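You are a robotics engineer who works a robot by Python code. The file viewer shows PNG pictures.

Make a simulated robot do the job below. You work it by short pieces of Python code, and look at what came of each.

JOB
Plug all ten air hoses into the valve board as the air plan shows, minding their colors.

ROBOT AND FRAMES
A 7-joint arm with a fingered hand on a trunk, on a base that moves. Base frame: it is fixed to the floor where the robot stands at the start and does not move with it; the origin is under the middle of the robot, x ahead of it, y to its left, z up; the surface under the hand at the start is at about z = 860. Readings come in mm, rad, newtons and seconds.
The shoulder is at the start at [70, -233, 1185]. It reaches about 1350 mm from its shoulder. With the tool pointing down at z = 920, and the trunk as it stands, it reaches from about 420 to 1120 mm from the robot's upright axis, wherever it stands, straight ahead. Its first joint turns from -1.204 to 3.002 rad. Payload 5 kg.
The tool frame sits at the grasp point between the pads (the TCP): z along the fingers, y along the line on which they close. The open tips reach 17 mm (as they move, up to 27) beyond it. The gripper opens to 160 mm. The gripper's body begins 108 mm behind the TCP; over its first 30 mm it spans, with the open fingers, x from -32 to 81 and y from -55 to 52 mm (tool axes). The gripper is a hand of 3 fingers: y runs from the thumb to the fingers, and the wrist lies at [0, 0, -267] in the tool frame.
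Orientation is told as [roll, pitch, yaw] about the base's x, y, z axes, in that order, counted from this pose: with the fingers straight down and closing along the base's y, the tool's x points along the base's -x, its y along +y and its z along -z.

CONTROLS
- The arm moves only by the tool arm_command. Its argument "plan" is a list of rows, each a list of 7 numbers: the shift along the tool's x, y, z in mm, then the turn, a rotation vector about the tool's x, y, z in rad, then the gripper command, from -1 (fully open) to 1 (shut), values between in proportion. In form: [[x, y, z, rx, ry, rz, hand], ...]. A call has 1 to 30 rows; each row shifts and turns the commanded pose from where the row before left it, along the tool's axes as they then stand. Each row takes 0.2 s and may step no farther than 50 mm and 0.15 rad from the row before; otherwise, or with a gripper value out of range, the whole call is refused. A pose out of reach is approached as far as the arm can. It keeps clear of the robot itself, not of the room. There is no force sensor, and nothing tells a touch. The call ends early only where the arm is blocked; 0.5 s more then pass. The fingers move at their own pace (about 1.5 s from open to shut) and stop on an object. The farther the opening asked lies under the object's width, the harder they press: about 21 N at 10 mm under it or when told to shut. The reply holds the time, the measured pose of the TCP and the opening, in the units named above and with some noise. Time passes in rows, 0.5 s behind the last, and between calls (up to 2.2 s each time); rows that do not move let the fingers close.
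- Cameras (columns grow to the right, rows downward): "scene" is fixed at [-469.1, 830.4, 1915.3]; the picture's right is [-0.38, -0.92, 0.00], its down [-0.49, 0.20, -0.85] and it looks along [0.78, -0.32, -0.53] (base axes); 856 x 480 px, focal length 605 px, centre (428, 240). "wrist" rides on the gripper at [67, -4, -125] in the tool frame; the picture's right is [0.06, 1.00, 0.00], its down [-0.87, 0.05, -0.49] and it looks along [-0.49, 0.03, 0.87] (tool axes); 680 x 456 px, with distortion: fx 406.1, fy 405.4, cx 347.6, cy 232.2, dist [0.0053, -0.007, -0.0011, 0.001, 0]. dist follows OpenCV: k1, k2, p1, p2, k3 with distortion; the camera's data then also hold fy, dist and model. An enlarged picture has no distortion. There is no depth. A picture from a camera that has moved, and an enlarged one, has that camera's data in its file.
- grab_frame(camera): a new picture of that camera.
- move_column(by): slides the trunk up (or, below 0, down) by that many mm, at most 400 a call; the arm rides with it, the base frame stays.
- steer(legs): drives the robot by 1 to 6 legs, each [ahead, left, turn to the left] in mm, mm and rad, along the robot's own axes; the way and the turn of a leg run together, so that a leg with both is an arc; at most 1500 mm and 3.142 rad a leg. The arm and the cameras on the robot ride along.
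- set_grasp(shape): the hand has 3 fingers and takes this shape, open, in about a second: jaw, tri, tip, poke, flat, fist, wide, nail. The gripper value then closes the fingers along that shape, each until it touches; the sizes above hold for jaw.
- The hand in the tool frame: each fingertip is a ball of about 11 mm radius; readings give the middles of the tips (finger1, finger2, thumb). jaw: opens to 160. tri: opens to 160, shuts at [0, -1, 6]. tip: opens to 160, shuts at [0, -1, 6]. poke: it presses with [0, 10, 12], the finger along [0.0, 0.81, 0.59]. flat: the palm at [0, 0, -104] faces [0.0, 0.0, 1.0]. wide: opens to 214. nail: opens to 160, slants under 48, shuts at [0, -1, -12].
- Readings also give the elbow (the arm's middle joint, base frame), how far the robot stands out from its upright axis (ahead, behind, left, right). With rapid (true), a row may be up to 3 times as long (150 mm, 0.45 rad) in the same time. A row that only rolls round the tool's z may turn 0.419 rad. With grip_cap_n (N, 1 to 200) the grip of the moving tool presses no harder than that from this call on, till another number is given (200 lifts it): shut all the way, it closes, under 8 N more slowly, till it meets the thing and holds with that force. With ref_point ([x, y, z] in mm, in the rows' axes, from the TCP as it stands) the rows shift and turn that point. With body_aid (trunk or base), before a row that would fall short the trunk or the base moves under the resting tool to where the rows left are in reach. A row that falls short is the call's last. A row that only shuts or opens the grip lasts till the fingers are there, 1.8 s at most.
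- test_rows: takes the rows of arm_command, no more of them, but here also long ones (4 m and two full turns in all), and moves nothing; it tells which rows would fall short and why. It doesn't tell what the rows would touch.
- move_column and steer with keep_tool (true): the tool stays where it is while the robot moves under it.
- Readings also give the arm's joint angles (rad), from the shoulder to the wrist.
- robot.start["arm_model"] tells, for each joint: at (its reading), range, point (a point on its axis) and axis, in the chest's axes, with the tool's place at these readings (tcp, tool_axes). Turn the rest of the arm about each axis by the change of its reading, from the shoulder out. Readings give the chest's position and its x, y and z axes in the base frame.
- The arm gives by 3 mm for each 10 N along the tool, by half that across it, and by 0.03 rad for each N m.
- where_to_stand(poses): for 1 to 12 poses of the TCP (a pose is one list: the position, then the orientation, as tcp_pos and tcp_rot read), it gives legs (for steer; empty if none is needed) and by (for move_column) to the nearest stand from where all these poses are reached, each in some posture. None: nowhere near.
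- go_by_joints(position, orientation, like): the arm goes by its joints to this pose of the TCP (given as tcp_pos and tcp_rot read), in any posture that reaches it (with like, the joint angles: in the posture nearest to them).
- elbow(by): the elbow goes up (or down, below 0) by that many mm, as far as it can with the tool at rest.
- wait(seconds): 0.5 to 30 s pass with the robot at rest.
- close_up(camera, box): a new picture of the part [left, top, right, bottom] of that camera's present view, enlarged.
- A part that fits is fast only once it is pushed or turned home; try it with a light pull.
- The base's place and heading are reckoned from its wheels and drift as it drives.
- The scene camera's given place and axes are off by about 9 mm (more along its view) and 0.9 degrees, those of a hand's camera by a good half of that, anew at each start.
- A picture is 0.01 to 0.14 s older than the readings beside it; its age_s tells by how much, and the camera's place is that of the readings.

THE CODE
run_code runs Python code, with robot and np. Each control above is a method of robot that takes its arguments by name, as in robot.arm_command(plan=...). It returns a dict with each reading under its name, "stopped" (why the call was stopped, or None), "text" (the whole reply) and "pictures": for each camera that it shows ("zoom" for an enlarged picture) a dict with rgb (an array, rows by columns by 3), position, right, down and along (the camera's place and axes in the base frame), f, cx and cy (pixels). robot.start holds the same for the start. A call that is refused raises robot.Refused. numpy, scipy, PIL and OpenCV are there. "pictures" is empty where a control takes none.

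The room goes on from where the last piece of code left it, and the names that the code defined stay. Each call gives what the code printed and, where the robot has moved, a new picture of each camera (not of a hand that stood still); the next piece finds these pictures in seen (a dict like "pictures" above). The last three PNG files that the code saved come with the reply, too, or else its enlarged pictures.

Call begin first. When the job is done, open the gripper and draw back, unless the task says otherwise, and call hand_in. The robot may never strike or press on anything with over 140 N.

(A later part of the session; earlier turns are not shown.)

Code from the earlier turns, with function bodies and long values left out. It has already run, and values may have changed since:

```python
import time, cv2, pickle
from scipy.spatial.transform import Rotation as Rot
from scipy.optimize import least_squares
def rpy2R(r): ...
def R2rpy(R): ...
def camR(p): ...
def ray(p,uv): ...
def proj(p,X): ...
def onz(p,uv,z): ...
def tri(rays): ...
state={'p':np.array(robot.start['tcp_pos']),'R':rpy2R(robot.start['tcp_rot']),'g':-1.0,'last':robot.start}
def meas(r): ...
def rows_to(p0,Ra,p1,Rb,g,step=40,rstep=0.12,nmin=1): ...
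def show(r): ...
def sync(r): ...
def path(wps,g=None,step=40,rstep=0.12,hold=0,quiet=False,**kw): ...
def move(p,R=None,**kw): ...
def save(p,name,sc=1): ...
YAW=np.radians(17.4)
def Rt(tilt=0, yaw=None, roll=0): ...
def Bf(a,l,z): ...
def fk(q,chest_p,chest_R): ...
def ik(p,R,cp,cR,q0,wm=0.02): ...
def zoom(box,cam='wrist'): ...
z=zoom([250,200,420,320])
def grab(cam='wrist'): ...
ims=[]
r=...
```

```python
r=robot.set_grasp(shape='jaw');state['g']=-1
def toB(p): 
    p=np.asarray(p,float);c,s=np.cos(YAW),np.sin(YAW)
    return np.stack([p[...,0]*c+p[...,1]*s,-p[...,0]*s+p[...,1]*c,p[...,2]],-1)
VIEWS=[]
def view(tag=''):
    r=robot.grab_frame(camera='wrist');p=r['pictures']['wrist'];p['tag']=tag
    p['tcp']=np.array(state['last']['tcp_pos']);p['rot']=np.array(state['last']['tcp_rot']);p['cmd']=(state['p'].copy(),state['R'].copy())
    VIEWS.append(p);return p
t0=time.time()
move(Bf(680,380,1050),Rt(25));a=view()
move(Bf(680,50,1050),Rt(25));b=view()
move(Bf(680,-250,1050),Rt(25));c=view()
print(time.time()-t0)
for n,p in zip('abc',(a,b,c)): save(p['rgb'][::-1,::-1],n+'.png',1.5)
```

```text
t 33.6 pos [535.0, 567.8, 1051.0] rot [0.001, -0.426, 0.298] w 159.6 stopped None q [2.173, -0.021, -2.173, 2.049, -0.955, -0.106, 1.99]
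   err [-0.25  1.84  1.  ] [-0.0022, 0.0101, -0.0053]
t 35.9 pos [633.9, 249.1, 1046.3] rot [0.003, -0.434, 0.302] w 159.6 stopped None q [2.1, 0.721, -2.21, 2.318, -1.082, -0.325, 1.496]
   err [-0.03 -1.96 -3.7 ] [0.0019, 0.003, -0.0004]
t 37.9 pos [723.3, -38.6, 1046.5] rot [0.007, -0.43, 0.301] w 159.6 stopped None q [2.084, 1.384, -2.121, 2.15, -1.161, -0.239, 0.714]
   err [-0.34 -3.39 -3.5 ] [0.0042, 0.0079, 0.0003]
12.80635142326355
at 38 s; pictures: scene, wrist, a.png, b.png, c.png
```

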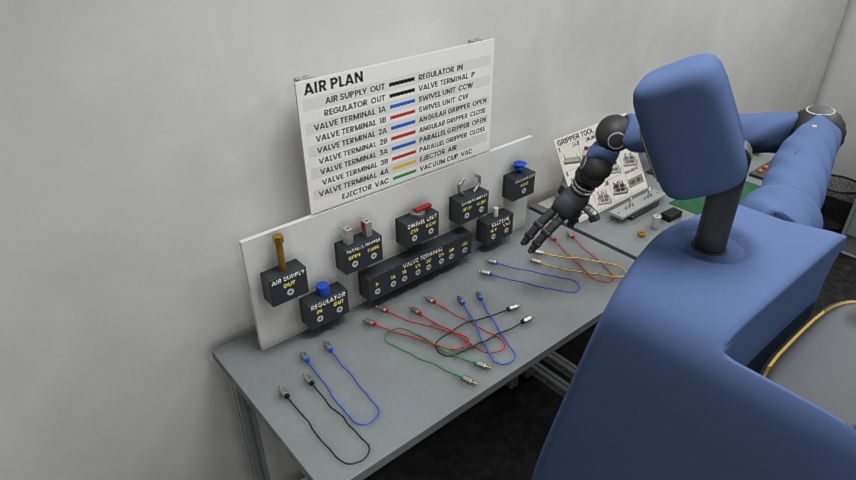

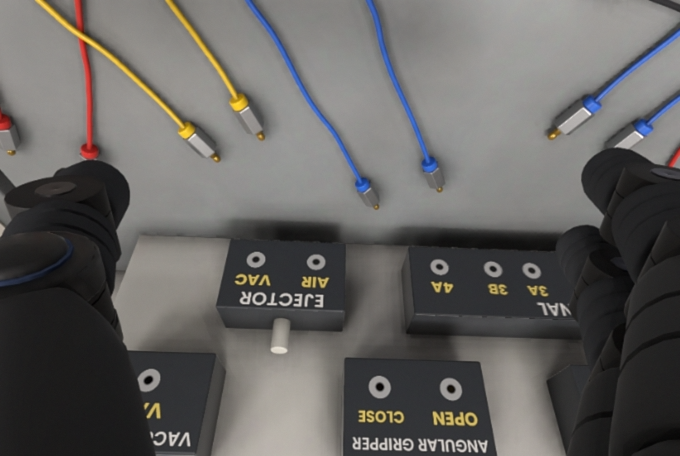

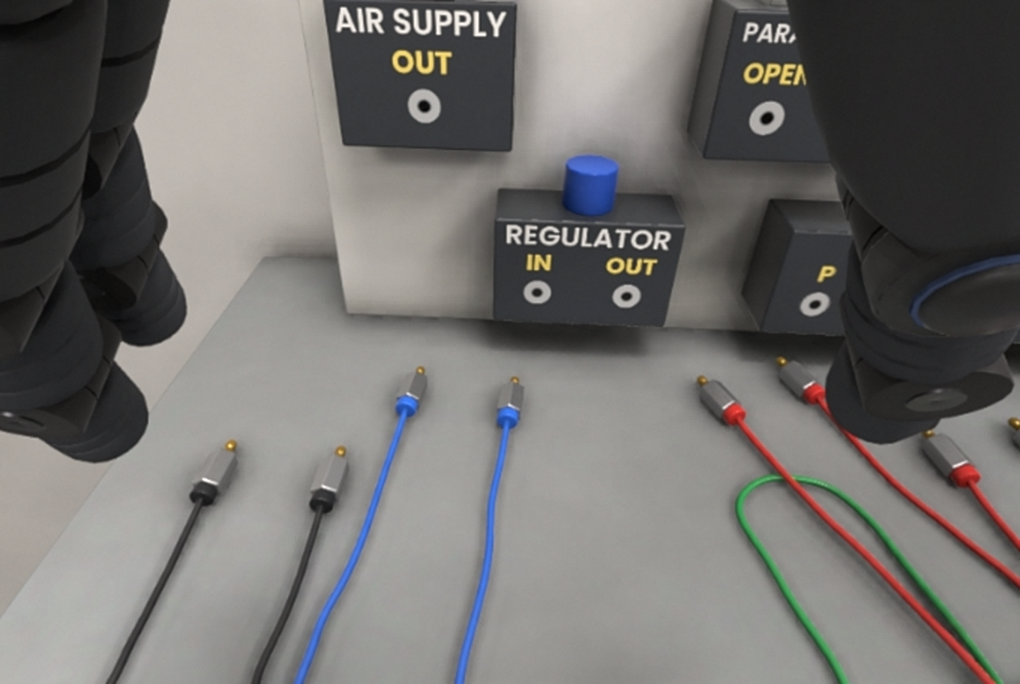

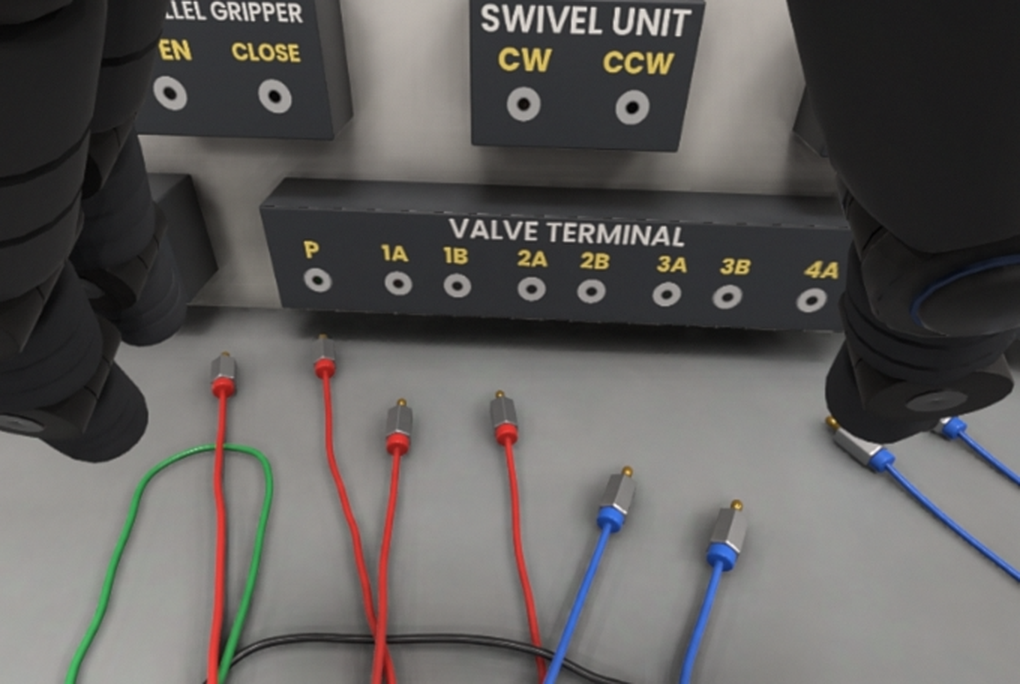

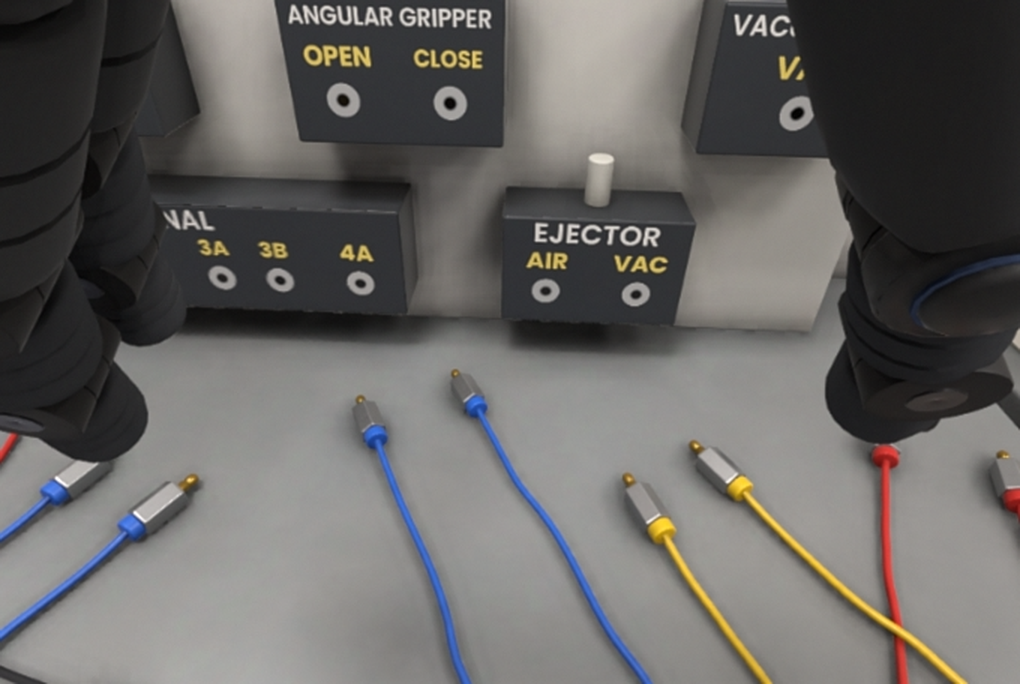

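```python
def un(u,v): return (679.5-(u+.5)/1.5+.0,455.5-(v+.5)/1.5)
A={'SUP':(424,106),'RIN':(537,292),'ROUT':(626,296),'PO':(767,118),'P':(815,304)}
B={'PO':(170,94),'PC':(275,96),'CW':(524,104),'CCW':(632,107),'P':(317,279),'1A':(398,283),'1B':(457,286),'2A':(531,289),'2B':(591,291),'3A':(666,294),'3B':(727,297),'4A':(812,300)}
C={'AO':(343,100),'AC':(450,103),'VAC':(797,113),'3A':(222,278),'3B':(280,280),'4A':(360,283),'EAIR':(545,291),'EVAC':(636,294)}
rough={}
for n in ('PO','P'): print(n,toB(tri([ray(a,un(*A[n])),ray(b,un(*B[n]))])[0]))
for n in ('3A','3B','4A'): print(n,toB(tri([ray(c,un(*C[n])),ray(b,un(*B[n]))])[0]))
```

```text
PO [ 912.14  245.85 1039.13]
P [913.63 180.34 920.73]
3A [915.09 -54.16 917.55]
3B [915.01 -94.36 917.93]
4A [ 914.52 -149.5   919.08]
at 38 s; pictures: none, as the robot has not moved
```

```python
def onplane(p,uv,P0,n):
    o,v=ray(p,uv); return o+v*np.dot(P0-o,n)/np.dot(v,n)
NB=Bf(1,0,0);LB=Bf(0,1,0);ZB=np.array([0,0,1.])
PORT={}
for D,p in ((A,a),(B,b),(C,c)):
    for n,uv in D.items(): PORT[n]=onplane(p,un(*uv),Bf(914,0,0),NB)
for n in PORT: print(n,toB(PORT[n]))
def zoom_at(uv,k=6):
    w,h=680/k,456/k
    l=min(max(uv[0]-w/2,0),680-w);t=min(max(uv[1]-h/2,0),456-h)
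    return zoom([l,t,l+w,t+h])
t0=time.time()
cur=grab()
zs=[zoom_at(proj(cur,PORT[n])[0]) for n in ('AO','4A','EAIR','EVAC')]
print(time.time()-t0,[z['rgb'].shape for z in zs],zs[0]['f'])
save(np.vstack([np.hstack([zs[0]['rgb'][:450,:670],zs[1]['rgb'][:450,:670]]),np.hstack([zs[2]['rgb'][:450,:670],zs[3]['rgb'][:450,:670]])]),'a.png')
z=zoom_at((215,140),5);save(z,'b.png',1.5)
```

```text
SUP [ 914.    434.11 1039.99]
RIN [914.   363.85 921.75]
ROUT [914.   304.66 921.98]
PO [ 914.    247.31 1036.17]
P [914.   180.92 918.1 ]
PC [ 914.    186.73 1037.36]
CW [ 914.     46.44 1038.47]
CCW [ 914.    -13.15 1039.2 ]
1A [914.  125.7 918.1]
1B [914.    85.74 918.05]
2A [914.    35.96 918.59]
2B [914.    -4.04 919.37]
3A [914.   -54.36 916.47]
3B [914.   -94.54 917.09]
4A [ 914.   -149.45  917.76]
AO [ 914.   -153.34 1037.63]
AC [ 914.   -213.62 1038.23]
VAC [ 914.   -403.65 1040.04]
EAIR [ 914.   -274.42  918.52]
EVAC [ 914.   -334.77  919.64]
6.833515405654907 [(455, 680, 3), (455, 680, 3), (455, 680, 3), (455, 680, 3)] 2424.5
at 38 s; pictures: a.png, b.png
```

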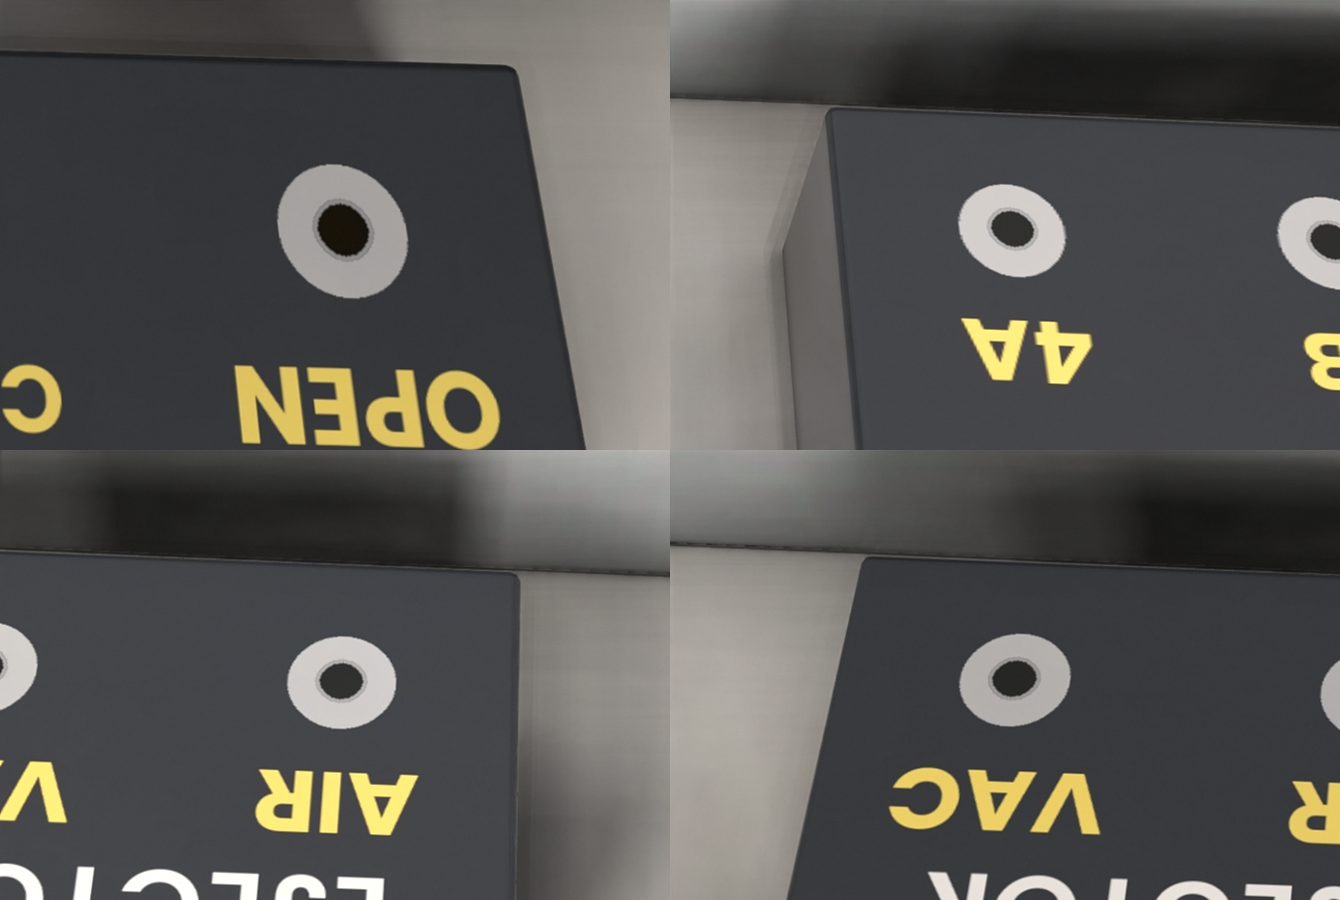

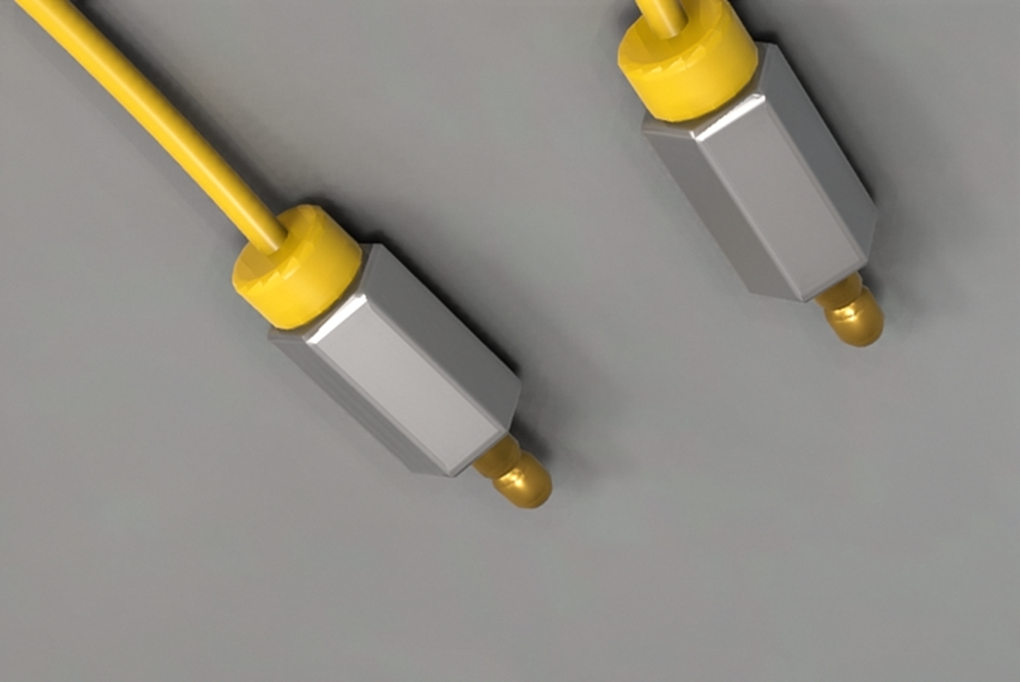

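```python
def find_ring(p,X,tol=14):
    uv=proj(p,X)[0];d=np.dot(X-p['position'],p['along'])
    if d<30: return None
    rad=8*p['f']/d;H,Wd=p['rgb'].shape[:2]
    m=int(rad*1.5+tol*p['f']/406)
    if not(rad<uv[0]<Wd-rad and rad<uv[1]<H-rad): return None
    x0,y0=max(0,int(uv[0])-m),max(0,int(uv[1])-m)
    cr=p['rgb'][y0:int(uv[1])+m,x0:int(uv[0])+m].astype(np.float32)
    k=max(1,int(round(50/rad)))
    g=cv2.resize(cr.min(2),None,fx=k,fy=k,interpolation=cv2.INTER_CUBIC)
    best=None
    for th in (110,90,130,75):
        cs,hi=cv2.findContours((g>th).astype(np.uint8),cv2.RETR_CCOMP,cv2.CHAIN_APPROX_NONE)
        for i,cn in enumerate(cs):
            if hi[0][i][3]!=-1 or hi[0][i][2]==-1 or len(cn)<30: continue
            e=cv2.fitEllipse(cn);ar=cv2.contourArea(cn);ae=np.pi*e[1][0]*e[1][1]/4
            if abs(ar/ae-1)>0.02 or not(0.75<max(e[1])/(2*rad*k)<1.5): continue
            ch=[cs[j] for j in range(len(cs)) if hi[0][j][3]==i and len(cs[j])>12]
            if len(ch)!=1: continue
            e2=cv2.fitEllipse(ch[0])
            if np.hypot(e2[0][0]-e[0][0],e2[0][1]-e[0][1])>0.07*rad*k: continue
            cc=(np.array(e[0])+np.array(e2[0]))/2
            cc=(cc+0.5)/k-0.5+[x0,y0]
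            dd=np.linalg.norm(cc-uv)
            if best is None or dd<best[0]: best=(dd,cc)
        if best is not None: break
    return None if best is None else best[1]
def rings(p,tol=14): 
    out={}
    for n,X in PORT.items():
        c_=find_ring(p,X,tol)
        if c_ is not None: out[n]=c_
    return out
for p in (a,b,c): print({n:(v-proj(p,PORT[n])[0]).round(1).tolist() for n,v in rings(p).items()})
CAL=[a,b,c]
for (aa,l,z_,tl,dy,ro) in [(780,-330,1000,25,0,0),(760,-200,1080,10,-0.3,0),(700,-150,980,35,0.35,0),(800,-80,1000,10,0,0.25),(650,-50,1100,30,-0.3,-0.2),(800,50,1000,20,0,-0.25),(700,100,980,35,-0.35,0),(760,150,1100,10,0.35,0),(800,250,1000,20,0,0),(650,250,1100,30,0.2,0.25),(780,380,1030,20,0,0),(720,380,990,30,-0.4,-0.2)]:
    move(Bf(aa,l,z_),Rt(tl,YAW+dy,ro),hold=2)
    p=view();CAL.append(p);print({n:(v-proj(p,PORT[n])[0]).round(1).tolist() for n,v in rings(p).items()})
```

```text
{'SUP': [0.1, 0.2], 'RIN': [0.2, 0.0], 'ROUT': [-0.1, 0.1], 'PO': [-3.7, 6.0], 'P': [-1.5, 4.1]}
{'PO': [0.3, 0.8], 'P': [-0.1, -0.5], 'PC': [0.4, 0.0], 'CW': [0.5, 0.2], 'CCW': [0.0, -0.0], '1A': [0.1, -0.0], '1B': [0.1, 0.4], '2A': [-0.1, 0.3], '2B': [-0.0, 0.0], '3A': [-0.1, 3.0], '3B': [0.1, 2.8], '4A': [0.0, 2.7]}
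{'3A': [0.1, 0.4], '3B': [0.1, 0.1], '4A': [-0.1, 0.0], 'AO': [0.1, 0.2], 'AC': [0.2, 0.1], 'VAC': [0.4, -0.2], 'EAIR': [-0.1, 0.4], 'EVAC': [0.3, -0.0]}
t 39.4 pos [843.7, -80.2, 998.0] rot [0.003, -0.432, 0.301] w 159.6 stopped None q [1.939, 1.293, -2.112, 1.836, -0.988, -0.169, 0.497]
   err [ 0.71  1.45 -2.  ] [0.0013, 0.0049, -0.0014]
{'AC': [-1.7, -0.4], 'VAC': [-3.3, -1.8], 'EAIR': [-1.9, -0.7], 'EVAC': [-1.6, -1.5]}
t 41.3 pos [784.9, 38.7, 1077.2] rot [-0.003, -0.17, -0.002] w 159.6 stopped None q [2.053, 1.019, -2.086, 1.871, -1.333, 0.047, 1.121]
   err [-0.13  2.28 -2.8 ] [-0.003, 0.0045, -0.0062]
{'3A': [0.7, 0.6], '3B': [0.6, 0.5], '4A': [0.2, 0.5], 'AO': [-0.4, 0.7], 'AC': [-0.2, 0.4], 'EAIR': [0.3, 0.7], 'EVAC': [1.0, 0.1]}
t 43.4 pos [711.1, 64.5, 979.6] rot [0.0, -0.607, 0.654] w 159.6 stopped None q [1.934, 1.356, -2.189, 2.208, -0.744, -0.342, 0.339]
   err [-1.72 -1.69 -0.4 ] [-0.0024, 0.0031, 0.0003]
{'P': [-1.7, 0.3], 'CW': [-2.0, 0.6], 'CCW': [-3.1, -0.2], '1A': [-1.8, 0.4], '1B': [-2.0, 0.5], '2A': [-2.5, 0.1], '2B': [-2.6, -0.6], '3A': [-2.7, 2.5], '3B': [-2.7, 2.1], '4A': [-3.1, 1.6], 'AO': [-4.8, 2.5]}
t 45.2 pos [787.4, 164.8, 998.1] rot [0.255, -0.168, 0.299] w 159.6 stopped None q [1.878, 0.97, -2.039, 1.815, -1.023, 0.157, 0.841]
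   err [ 0.08  1.91 -1.9 ] [0.0028, 0.0077, -0.0038]
{'1B': [-0.4, 0.0], '2A': [-1.3, -0.1], '2B': [-1.9, -0.6], '3A': [-0.6, 2.6], '3B': [-1.0, 2.3], '4A': [-1.7, 2.1]}
t 47.1 pos [635.3, 147.0, 1098.7] rot [-0.196, -0.519, -0.003] w 159.6 stopped None q [2.178, 0.656, -2.215, 2.379, -1.443, -0.262, 1.988]
   err [ 0.09  0.34 -1.3 ] [0.0035, 0.0046, -0.0047]
{'CCW': [0.4, -2.7], '2A': [0.2, -2.1], '2B': [0.3, -2.3], '3A': [0.5, 0.5], '3B': [0.7, 0.4], '4A': [0.7, 0.3], 'AO': [0.6, 0.4], 'AC': [1.0, 0.4], 'VAC': [1.8, 0.5], 'EAIR': [0.9, 0.8], 'EVAC': [1.5, 0.4]}
t 49.2 pos [749.6, 287.9, 1000.7] rot [-0.246, -0.346, 0.302] w 159.6 stopped None q [1.977, 0.473, -2.217, 1.932, -1.22, -0.197, 1.442]
   err [1.16 0.96 0.7 ] [0.0027, 0.004, -0.0003]
{'CW': [-1.6, -0.5], 'CCW': [-1.2, -1.3], '1A': [-1.5, 0.2], '1B': [-1.5, 0.7], '2A': [-1.3, 0.5], '2B': [-0.8, 0.1], '3A': [-1.6, 3.5], '3B': [-0.9, 3.3]}
t 50.7 pos [639.1, 306.2, 981.0] rot [0.004, -0.608, -0.047] w 159.6 stopped None q [1.936, 0.393, -2.222, 2.246, -1.307, -0.555, 2.183]
   err [1.04 1.45 1.  ] [0.0034, 0.0027, 0.0016]
{'P': [-2.4, -2.3], 'PC': [-2.7, -3.4], 'CW': [-0.2, -2.9], 'CCW': [-0.1, -3.1], '1A': [-1.4, -1.7], '1B': [-1.0, -1.3], '2A': [-0.7, -1.4], '2B': [-0.3, -1.8], '3A': [-0.1, 1.5], '3B': [0.4, 1.1], '4A': [0.5, 0.9]}
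t 53.3 pos [681.5, 370.9, 1096.5] rot [0.006, -0.174, 0.653] w 159.6 stopped None q [2.066, 0.543, -2.065, 1.953, -1.112, 0.157, 1.035]
   err [ 1.13  0.49 -3.5 ] [0.0044, 0.004, 0.0004]
{'RIN': [-1.0, -0.9], 'ROUT': [-1.7, -1.2], 'PO': [-4.3, 3.8], 'P': [-3.1, 1.5], 'PC': [-4.9, 2.7], '1A': [-3.3, 1.7], '1B': [-3.7, 1.8], '2A': [-4.0, 1.5], '3A': [-5.8, 3.2]}
t 54.9 pos [689.1, 475.9, 998.5] rot [0.002, -0.343, 0.301] w 159.6 stopped None q [1.901, 0.328, -2.068, 1.873, -1.093, -0.162, 1.513]
   err [ 0.47 -1.89 -1.5 ] [-0.0, 0.0064, -0.002]
{'RIN': [0.1, -2.7], 'ROUT': [0.0, -2.6], 'PO': [-2.8, 5.6], 'P': [-0.2, 2.8], 'PC': [-1.3, 3.8], '1A': [0.6, 3.3]}
t 56.7 pos [543.6, 432.5, 1095.0] rot [0.253, -0.519, 0.5] w 159.6 stopped None q [2.007, 0.606, -1.984, 2.358, -0.913, -0.351, 1.408]
   err [-1.9  -0.44 -5.  ] [0.0001, 0.0053, -0.0022]
{'SUP': [-1.3, -1.1], 'RIN': [-1.6, -1.3], 'ROUT': [-2.1, -1.4], 'PO': [-4.1, 3.8], 'P': [-3.0, 2.2], 'PC': [-3.9, 3.1]}
t 58.5 pos [627.4, 592.4, 1027.0] rot [0.005, -0.344, 0.298] w 159.6 stopped None q [1.922, 0.119, -2.004, 1.792, -1.145, -0.091, 1.66]
   err [-3.27 -3.46 -3.  ] [0.003, 0.0062, -0.004]
{'SUP': [2.5, -3.1], 'RIN': [2.2, -2.2], 'ROUT': [2.1, -2.0]}
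t 60.2 pos [572.7, 576.3, 988.5] rot [-0.198, -0.52, -0.106] w 159.6 stopped None q [1.986, -0.225, -2.182, 1.73, -1.325, 0.047, 2.316]
   err [-0.72 -1.62 -1.5 ] [0.0021, 0.0034, -0.0087]
{'RIN': [2.8, -5.5], 'ROUT': [2.6, -4.8], 'PO': [0.5, 0.9], 'P': [1.5, 0.2], 'PC': [1.9, 0.0], '1A': [1.8, 0.6], '1B': [1.9, 0.8], '2A': [2.0, 0.6], '2B': [2.4, 0.3], '3A': [1.5, 2.6]}
at 60 s; pictures: scene, wrist
```

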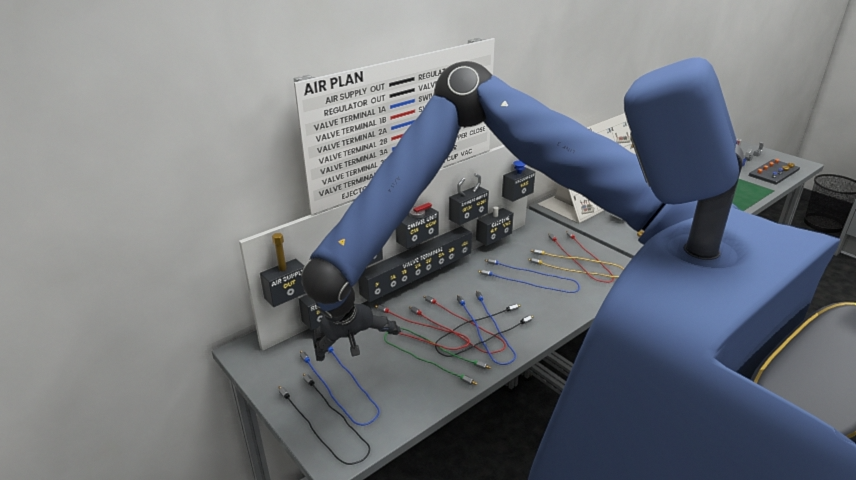

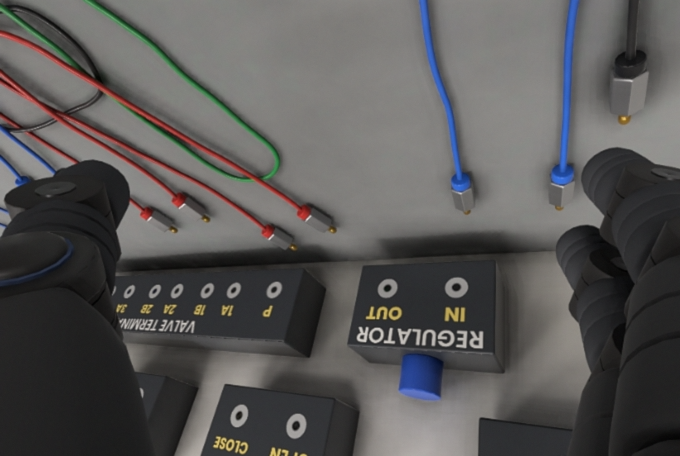

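```python
hs=[];Rs=[]
for p in CAL:
    R=rpy2R(p['rot']);hs.append(R.T@(p['position']-p['tcp']));Rs.append(R.T@camR(p))
print(np.array(hs));Rn=Rot.from_matrix(Rs).mean();print((Rn.inv()*Rot.from_matrix(Rs)).as_rotvec()*1000)
HN=np.mean(hs,0);RN=Rn.as_matrix();print(HN,RN.round(4).tolist())
for p in CAL: p['rings']=rings(p)
names=list(PORT)
def projc(p,pos,Rc,X):
    c=(np.atleast_2d(X)-pos)@Rc
    x,y=c[:,0]/c[:,2],c[:,1]/c[:,2]
    d=p.get('dist',None)
    if d is not None:
        r2=x*x+y*y;k=1+d[0]*r2+d[1]*r2*r2+d[4]*r2**3
        x,y=x*k+2*d[2]*x*y+d[3]*(r2+2*x*x),y*k+d[2]*(r2+2*y*y)+2*d[3]*x*y
    return np.stack([p['f']*x+p['cx'],p.get('fy',p['f'])*y+p['cy']],1)
def tool_of(p):
    R=camR(p)@RN.T; return p['position']-R@HN,R
def BA(views,sp=0.7,sr=0.003,spx=0.12,usecmd=False):
    n=len(views)
    def unpack(x): return x[:6],x[6:66].reshape(20,3),x[66:].reshape(n,6)
    def f(x):
        he,P,dv=unpack(x);res=[he[:3]/6,he[3:]/0.015]
        for i,p in enumerate(views):
            t,R=p['cmd'] if usecmd else tool_of(p)
            R=Rot.from_rotvec(dv[i,3:]).as_matrix()@R;t=t+dv[i,:3]
            pos=t+R@(HN+he[:3]);Rc=R@RN@Rot.from_rotvec(he[3:]).as_matrix()
            ks=list(p['rings']);X=P[[names.index(k) for k in ks]]
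            res.append(((projc(p,pos,Rc,X)-np.array([p['rings'][k] for k in ks]))/spx).ravel())
        res+= [dv[:,:3].ravel()/sp,dv[:,3:].ravel()/sr]
        return np.concatenate(res)
    x0=np.r_[np.zeros(6),np.array([PORT[k] for k in names]).ravel(),np.zeros(6*n)]
    s=least_squares(f,x0,x_scale='jac')
    cov=np.linalg.inv(s.jac.T@s.jac)
    he,P,dv=unpack(s.x)
    print('cost',2*s.cost,'dof',len(s.fun)-len(s.x),'he',he[:3],he[3:]*1000,'sd',np.sqrt(np.diag(cov))[:3],np.sqrt(np.diag(cov))[3:6]*1000)
    print('px rms',np.sqrt(np.mean(s.fun[6:-6*n]**2))*spx)
    return he,P,dv
he,P,dv=BA(CAL)
print(np.c_[dv[:,:3],dv[:,3:]*1000])
for k,X in zip(names,P): print(k,toB(X))
he2,P2,dv2=BA(CAL,1.5,0.004,usecmd=True);print(np.c_[dv2[:,:3],dv2[:,3:]*1000])
```

```text
[[  66.64   -4.29 -125.78]
 [  68.56   -4.59 -126.03]
 [  67.07   -4.76 -125.74]
 [  67.02   -5.08 -125.28]
 [  66.43   -5.25 -124.21]
 [  67.87   -3.37 -124.81]
 [  68.87   -5.95 -126.3 ]
 [  69.34   -4.57 -124.37]
 [  67.42   -3.95 -124.9 ]
 [  68.43   -3.68 -124.27]
 [  68.75   -4.33 -126.64]
 [  66.87   -3.51 -125.72]
 [  67.14   -4.29 -125.06]
 [  68.35   -4.5  -125.32]
 [  67.78   -5.01 -124.25]]
[[-0.15 -1.08  0.61]
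 [ 1.53  0.51 -0.36]
 [-0.95 -0.08 -1.78]
 [ 0.52 -0.35  0.34]
 [ 0.5   1.19  0.35]
 [-2.04 -0.47  1.99]
 [ 1.54  0.52 -0.55]
 [-2.97  1.38 -1.96]
 [ 1.01 -0.45 -0.28]
 [ 1.76 -1.3  -0.02]
 [-0.87 -0.85  1.05]
 [-0.64 -0.74  0.86]
 [ 0.12 -2.41  0.44]
 [-0.95  2.23 -0.04]
 [ 1.6   1.87 -0.66]]
[  67.77   -4.47 -125.25] [[0.0627, -0.8689, -0.4911], [0.998, 0.0543, 0.0314], [-0.0006, -0.4921, 0.8706]]
cost 39.91127505557283 dof 174 he [-4.61 -0.81 -0.45] [ 4.51 -2.84  8.27] sd [1.06 0.75 1.08] [2.21 1.23 1.23]
px rms 0.02042407694559158
[[-0.6   0.45 -0.7  -1.3   2.41  1.69]
 [ 0.69 -0.72 -0.18  2.37 -0.3  -1.31]
 [ 0.   -0.7   0.    2.24  0.54 -0.34]
 [ 0.1   0.54 -0.47 -0.44  0.93  1.3 ]
 [-0.09 -0.03  0.48  0.47 -0.77 -0.55]
 [-0.38  0.42 -0.45 -3.31  1.39  0.76]
 [ 0.28 -0.03  0.37 -0.12 -1.26 -0.36]
 [ 0.65  0.04  0.1   1.02 -0.83 -2.46]
 [-0.4  -0.52 -0.32 -1.11 -0.14 -0.91]
 [-0.47  0.68  1.04  1.09 -1.76  1.62]
 [ 0.13  0.26 -0.83 -2.01  0.09  1.02]
 [-0.38 -1.15 -0.1  -1.55 -0.17 -0.21]
 [-0.18  0.5   0.08  0.53 -0.54  0.96]
 [ 0.7  -0.54  0.04  0.01 -1.   -1.63]
 [-0.04  0.8   0.92 -0.48 -1.6   0.75]]
SUP [ 919.43  432.66 1039.16]
RIN [919.32 362.53 919.1 ]
ROUT [919.04 302.52 919.15]
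PO [ 918.9   242.79 1039.25]
P [918.62 177.62 919.27]
PC [ 918.68  182.75 1039.29]
CW [ 917.97   42.76 1039.4 ]
CCW [ 917.79  -17.29 1039.42]
1A [918.41 122.59 919.31]
1B [918.29  82.58 919.32]
2A [918.08  32.59 919.34]
2B [917.94  -7.41 919.37]
3A [917.78 -57.43 919.39]
3B [917.6  -97.43 919.42]
4A [ 917.34 -152.44  919.5 ]
AO [ 917.02 -157.3  1039.55]
AC [ 916.75 -217.26 1039.57]
VAC [ 915.63 -406.77 1039.8 ]
EAIR [ 916.6  -277.27  919.67]
EVAC [ 916.34 -337.18  919.72]
cost 67.47232349858047 dof 174 he [-4.95  0.17 -1.42] [ 7.65 -5.28 13.12] sd [1.92 1.45 2.  ] [3.21 1.97 1.96]
px rms 0.023005212477914302
[[-0.51  2.88  1.69 -3.53  1.15 -0.98]
 [-0.12 -2.79 -1.81  2.38 -0.63  1.44]
 [-0.36 -3.98 -0.64  3.87  2.13  2.43]
 [ 1.03  1.27 -0.24 -0.09  0.41  1.15]
 [ 0.65  1.5  -1.09 -2.72  0.3  -3.47]
 [-2.32  0.25  1.05 -4.04 -1.6   1.45]
 [-0.61  0.08  0.46  2.64  0.72 -1.6 ]
 [ 0.21  0.53 -0.07 -0.1  -0.45 -1.91]
 [ 1.3   0.75  1.95 -0.55 -0.2   1.28]
 [ 0.85  2.85  2.53  0.56 -1.72  4.16]
 [ 0.91  0.59 -1.24  3.75 -1.14  2.41]
 [ 1.33 -1.86  1.02 -1.75  0.1   0.03]
 [-0.19  1.04 -2.66 -0.88  0.55 -0.75]
 [-1.84 -2.3  -0.85 -0.68  2.72 -3.78]
 [-0.34 -0.79 -0.11 -0.72 -1.5  -3.46]]
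at 60 s; pictures: none, as the robot has not moved
```

```python
HE_p=HN+he[:3];HE_R=RN@Rot.from_rotvec(he[3:]).as_matrix()
Pb=toB(P);cf=np.polyfit(Pb[:,1],Pb[:,0],1);YAW=YAW-np.arctan(cf[0]);print(np.degrees(YAW))
PORT={k:X for k,X in zip(names,P)}
NB=Bf(1,0,0);LB=Bf(0,1,0)
for k in names: print(k,toB(PORT[k]))
def fix(p,tool=None):
    # picture with the calibrated mount
    t,R=tool_of(p) if tool is None else tool
    q=dict(p);Rc=R@HE_R
    q.update(position=t+R@HE_p,right=Rc[:,0],down=Rc[:,1],along=Rc[:,2],t=t,R=R)
    return q
def ortho(views,z=866,sc=1.0,a0=480,a1=960,l0=-560,l1=620):
    H,Wd=int((a1-a0)*sc),int((l1-l0)*sc)
    aa,ll=np.meshgrid(a1-(np.arange(H)+.5)/sc,l1-(np.arange(Wd)+.5)/sc,indexing='ij')
    X=aa[...,None]*NB+ll[...,None]*LB+z*ZB
    out=np.zeros((H,Wd,3),np.uint8);best=np.full((H,Wd),1e9)
    for p in views:
        uv=projc(p,p['position'],camR(p),X.reshape(-1,3)).reshape(H,Wd,2).astype(np.float32)
        im=cv2.remap(p['rgb'],uv[...,0],uv[...,1],cv2.INTER_CUBIC)
        ok=(uv[...,0]>0)&(uv[...,0]<679)&(uv[...,1]>0)&(uv[...,1]<455)&((X-p['position'])@p['along']>0)
        if p.get('open',True): ok&=(uv[...,1]<140)|((uv[...,0]>160)&(uv[...,0]<550))
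        d=np.linalg.norm((X-p['position'])[...,:2],axis=-1);d[~ok]=1e9
        m=d<best;out[m]=im[m];best[m]=d[m]
    return out
TOP=[]
for l in (450,200,-50,-330):
    move(Bf(690,l,1150),Rt(-15),hold=2);TOP.append(fix(view()))
save(ortho(TOP,sc=1.4),'a.png')
```

```text
17.14907646213744
SUP [ 917.53  436.68 1039.16]
RIN [917.73 366.55 919.1 ]
ROUT [917.71 306.55 919.15]
PO [ 917.83  246.81 1039.25]
P [917.83 181.64 919.27]
PC [ 917.87  186.77 1039.29]
CW [ 917.77   46.78 1039.4 ]
CCW [ 917.85  -13.27 1039.42]
1A [917.86 126.61 919.31]
1B [917.92  86.6  919.32]
2A [917.93  36.61 919.34]
2B [917.96  -3.39 919.37]
3A [918.02 -53.41 919.39]
3B [918.02 -93.41 919.42]
4A [ 918.   -148.42  919.5 ]
AO [ 917.7  -153.28 1039.55]
AC [ 917.69 -213.24 1039.57]
VAC [ 917.41 -402.76 1039.8 ]
EAIR [ 917.81 -273.25  919.67]
EVAC [ 917.81 -333.16  919.72]
t 62.2 pos [527.3, 633.1, 1151.8] rot [0.008, 0.264, 0.299] w 159.6 stopped None q [2.056, -0.009, -1.983, 1.504, -1.197, 0.771, 1.515]
   err [ 0.66 -0.35  1.8 ] [0.0067, 0.0044, -0.0024]
t 64.4 pos [600.0, 393.2, 1150.4] rot [0.007, 0.264, 0.296] w 159.6 stopped None q [2.133, 0.374, -2.096, 1.796, -1.216, 0.695, 1.356]
   err [-0.35 -1.36  0.4 ] [0.0058, 0.0041, -0.0051]
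t 67.4 pos [673.7, 156.8, 1149.8] rot [0.006, 0.266, 0.297] w 159.6 stopped None q [2.258, 0.667, -2.328, 1.836, -1.311, 0.653, 0.984]
   err [-0.37  1.12 -0.2 ] [0.0043, 0.0057, -0.0039]
t 69.2 pos [746.5, -83.0, 1147.0] rot [0.006, 0.265, 0.295] w 159.6 stopped None q [2.36, 0.866, -2.562, 1.627, -1.463, 0.595, 0.48]
   err [-10.13  28.88  -3.  ] [0.0046, 0.0048, -0.0059]
at 69 s; pictures: scene, wrist, a.png
```

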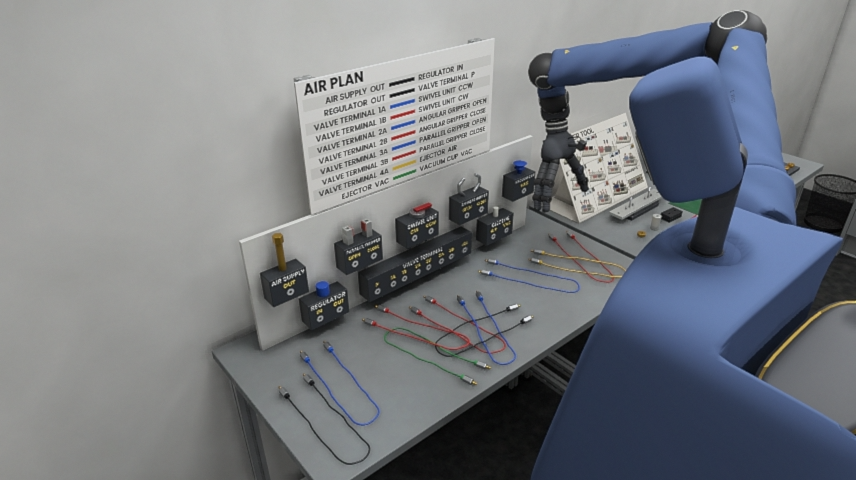

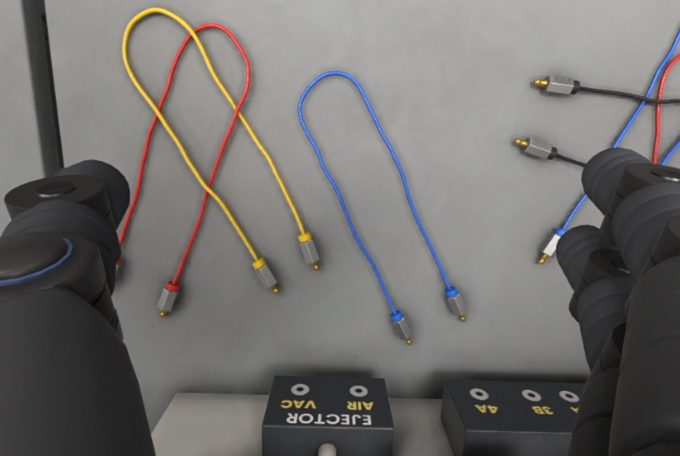

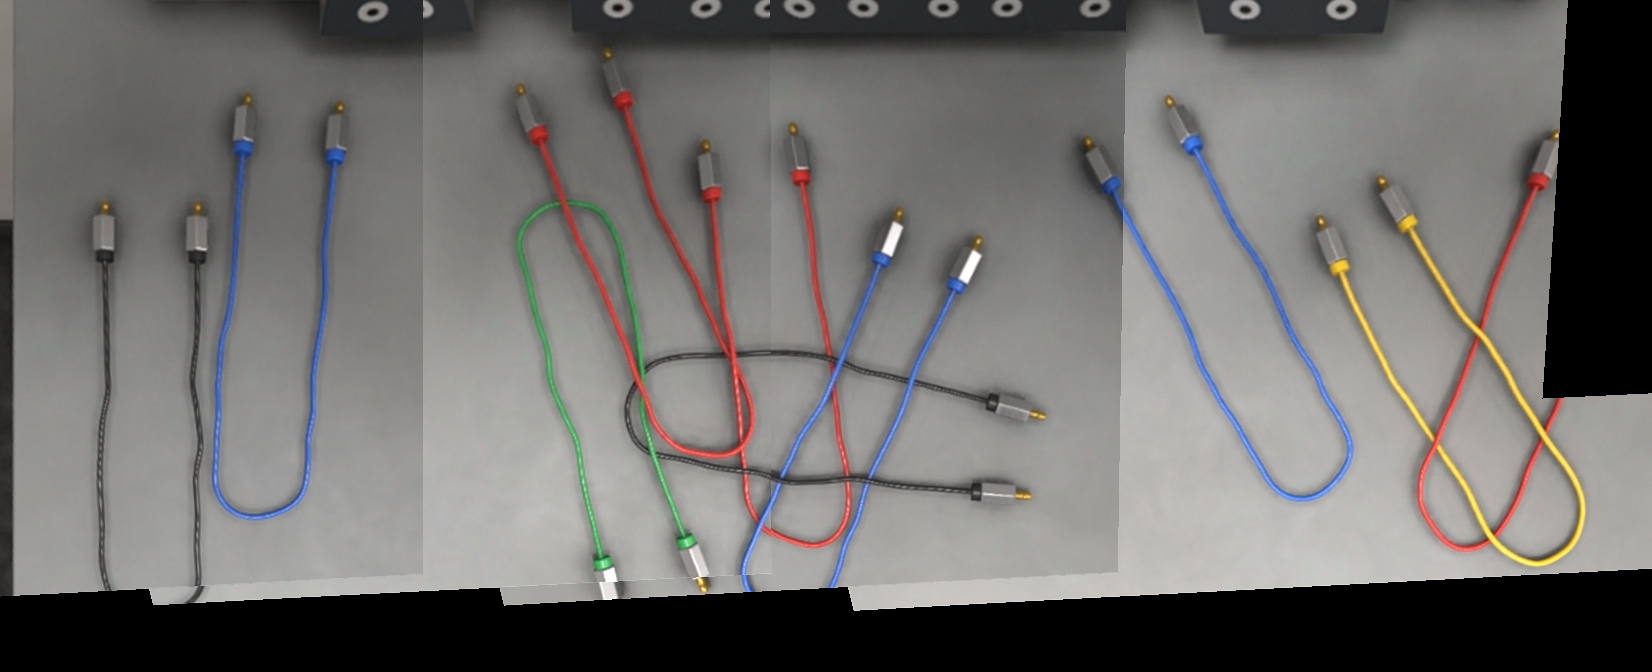

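```python
print(state['last']['text'])
sync(state['last'])
def path(wps,g=None,step=40,rstep=0.12,hold=0,quiet=False,tolp=9,**kw):
    if g is None:g=state['g']
    rows=[];p,R=state['p'],state['R'];ends=[]
    for w in wps:
        p1=np.array(w[0],float);R1=R if w[1] is None else w[1]
        rr=rows_to(p,R,p1,R1,g,w[2] if len(w)>2 else step,rstep)
        for x in rr:
            p=p+R@np.array(x[:3]);R=R@Rot.from_rotvec(x[3:6]).as_matrix();ends.append((p,R))
        rows+=rr;p,R=p1,R1
    rows+=[[0,0,0,0,0,0,float(g)]]*hold;ends+=[(p,R)]*hold
    for i in range(0,len(rows),30):
        r=robot.arm_command(plan=rows[i:i+30],**kw)
        pe,Re=ends[min(i+30,len(rows))-1];pm,Rm=meas(r)
        if r['stopped'] or 'short' in r['text'] or np.linalg.norm(pm-pe)>tolp or Rot.from_matrix(Rm@Re.T).magnitude()>0.06:
            print('STOPPED',toB(pm),toB(pe),r['text']);sync(r);state['g']=g
            raise RuntimeError('stopped')
    state.update(p=p,R=R,g=g,last=r)
    if not quiet:
        print('t',r['time_s'],'B',toB(pm),'w',r['width'],'err',toB(pm-p),(toB(Rot.from_matrix(Rm@R.T).as_rotvec())*1000).round(0),'q',r['joint angles'])
    return r
move(Bf(700,0,1100),Rt(0))
move(Bf(730,510,1000),Rt(0))
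move(Bf(800,510,930),Rt(-20),hold=2)
v1=fix(view())
uv=proj(v1,Bf(800,480,866))[0];print(uv)
z1=fix(zoom_at(uv,3));save(z1,'a.png',1.5)
```

```text
time_s: 69.2
tcp_pos: [746.5, -83.0, 1147.0]
tcp_rot: [0.006, 0.265, 0.295]
width: 159.6
shape: jaw
fingertips: [[15.5, 89.9, 5.5], [-15.0, 89.6, 6.1], [0.6, -92.2, 4.7]]
joint angles: [2.36, 0.866, -2.562, 1.627, -1.463, 0.595, 0.48]
elbow: [462.7, -267.8, 1612.6]
out of reach, approached as far as the arm can: row 7 (row 7: joint 3, 5 at its end (1 is at the shoulder); short by 31.0 mm and 0.0 rad)
joints allow a turn about the tool's z of: [2.443, -3.491]
trunk travel left (down, up): [-755.0, 185.0]
robot x, y, heading: [-75.4, 245.0, 0.302]
stands out: [816.0, 280.0, 280.0, 756.0]
chest position: [-66.9, 240.4, 1363.6]
chest axes: [[0.9538, 0.3005, -0.0041], [-0.3004, 0.9538, 0.0054], [0.0056, -0.0039, 1.0]]
t 71.5 B [ 698.88   -1.33 1096.3 ] w 159.6 err [-1.12 -1.33 -3.7 ] [-1. -6.  7.] q [2.203, 0.71, -2.257, 2.023, -1.152, 0.302, 1.218]
t 75.2 B [725.3  508.23 998.  ] w 159.6 err [-4.7  -1.77 -2.  ] [-1. -6.  7.] q [1.897, -0.115, -2.033, 1.494, -1.094, 0.347, 1.623]
t 77.4 B [798.   509.14 929.3 ] w 159.6 err [-2.   -0.86 -0.7 ] [-6. -9.  5.] q [1.745, -0.305, -2.292, 0.909, -1.147, 0.906, 1.23]
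[294.88 201.3 ]
at 77 s; pictures: scene, wrist, a.png
```

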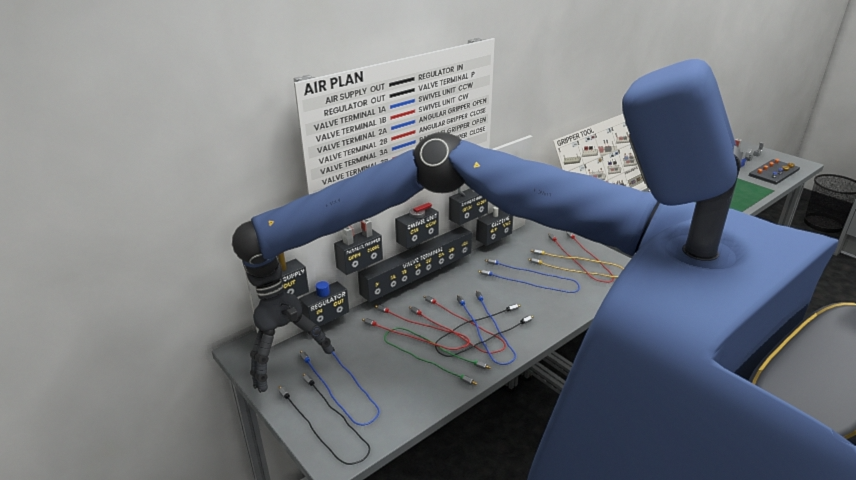

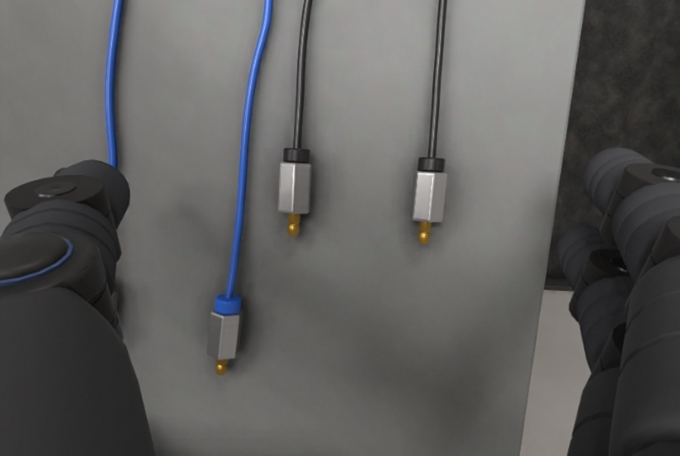

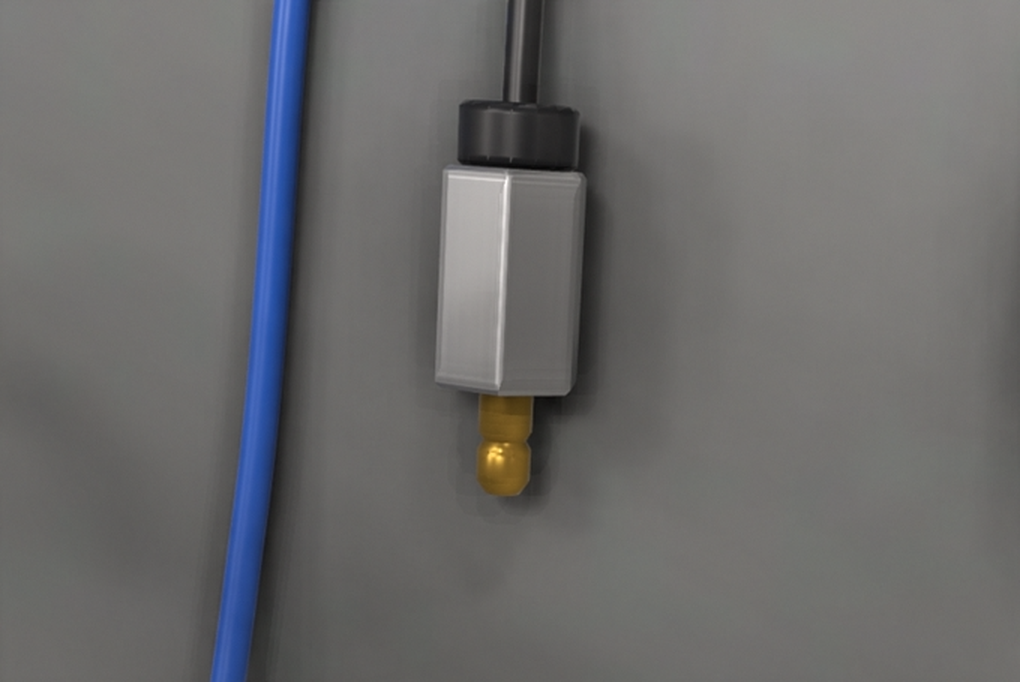

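```python
move(Bf(720,500,960),Rt(0))
move(Bf(740,490,930),Rt(25,YAW+0.0),hold=2)
v2=fix(view());z2=fix(zoom_at(proj(v2,Bf(795,480,866))[0],3));save(z2,'a.png',1.5)
move(Bf(740,470,960),Rt(10,YAW+0.3))
move(Bf(780,440,935),Rt(25,YAW+1.3),hold=2)
v3=fix(view());z3=fix(zoom_at(proj(v3,Bf(795,480,866))[0],3));save(z3,'b.png',1.5)
print(v2.keys(),rings(v2).keys())
```

```text
t 79.2 B [715.32 496.56 958.9 ] w 159.6 err [-4.68 -3.44 -1.1 ] [-2. -8.  4.] q [1.826, -0.093, -2.021, 1.522, -1.112, 0.264, 1.621]
t 80.6 B [738.46 488.79 926.6 ] w 159.6 err [-1.54 -1.21 -3.4 ] [-2. -1. -0.] q [1.845, -0.143, -2.119, 1.703, -1.073, -0.23, 1.838]
t 81.9 B [737.4  468.08 958.2 ] w 159.6 err [-2.6  -1.92 -1.8 ] [ 0. -7.  1.] q [1.888, -0.038, -2.089, 1.656, -0.99, 0.089, 1.398]
t 85.1 B [778.32 441.96 934.1 ] w 159.6 err [-1.68  1.96 -0.9 ] [ 2. -8.  3.] q [1.845, 0.182, -2.21, 1.709, -0.527, 0.077, 0.258]
dict_keys(['position', 'right', 'down', 'along', 'f', 'cx', 'cy', 'fy', 'dist', 'model', 'age_s', 'rgb', 'tag', 'tcp', 'rot', 'cmd', 't', 'R']) dict_keys(['RIN'])
at 85 s; pictures: scene, wrist, a.png, b.png
```

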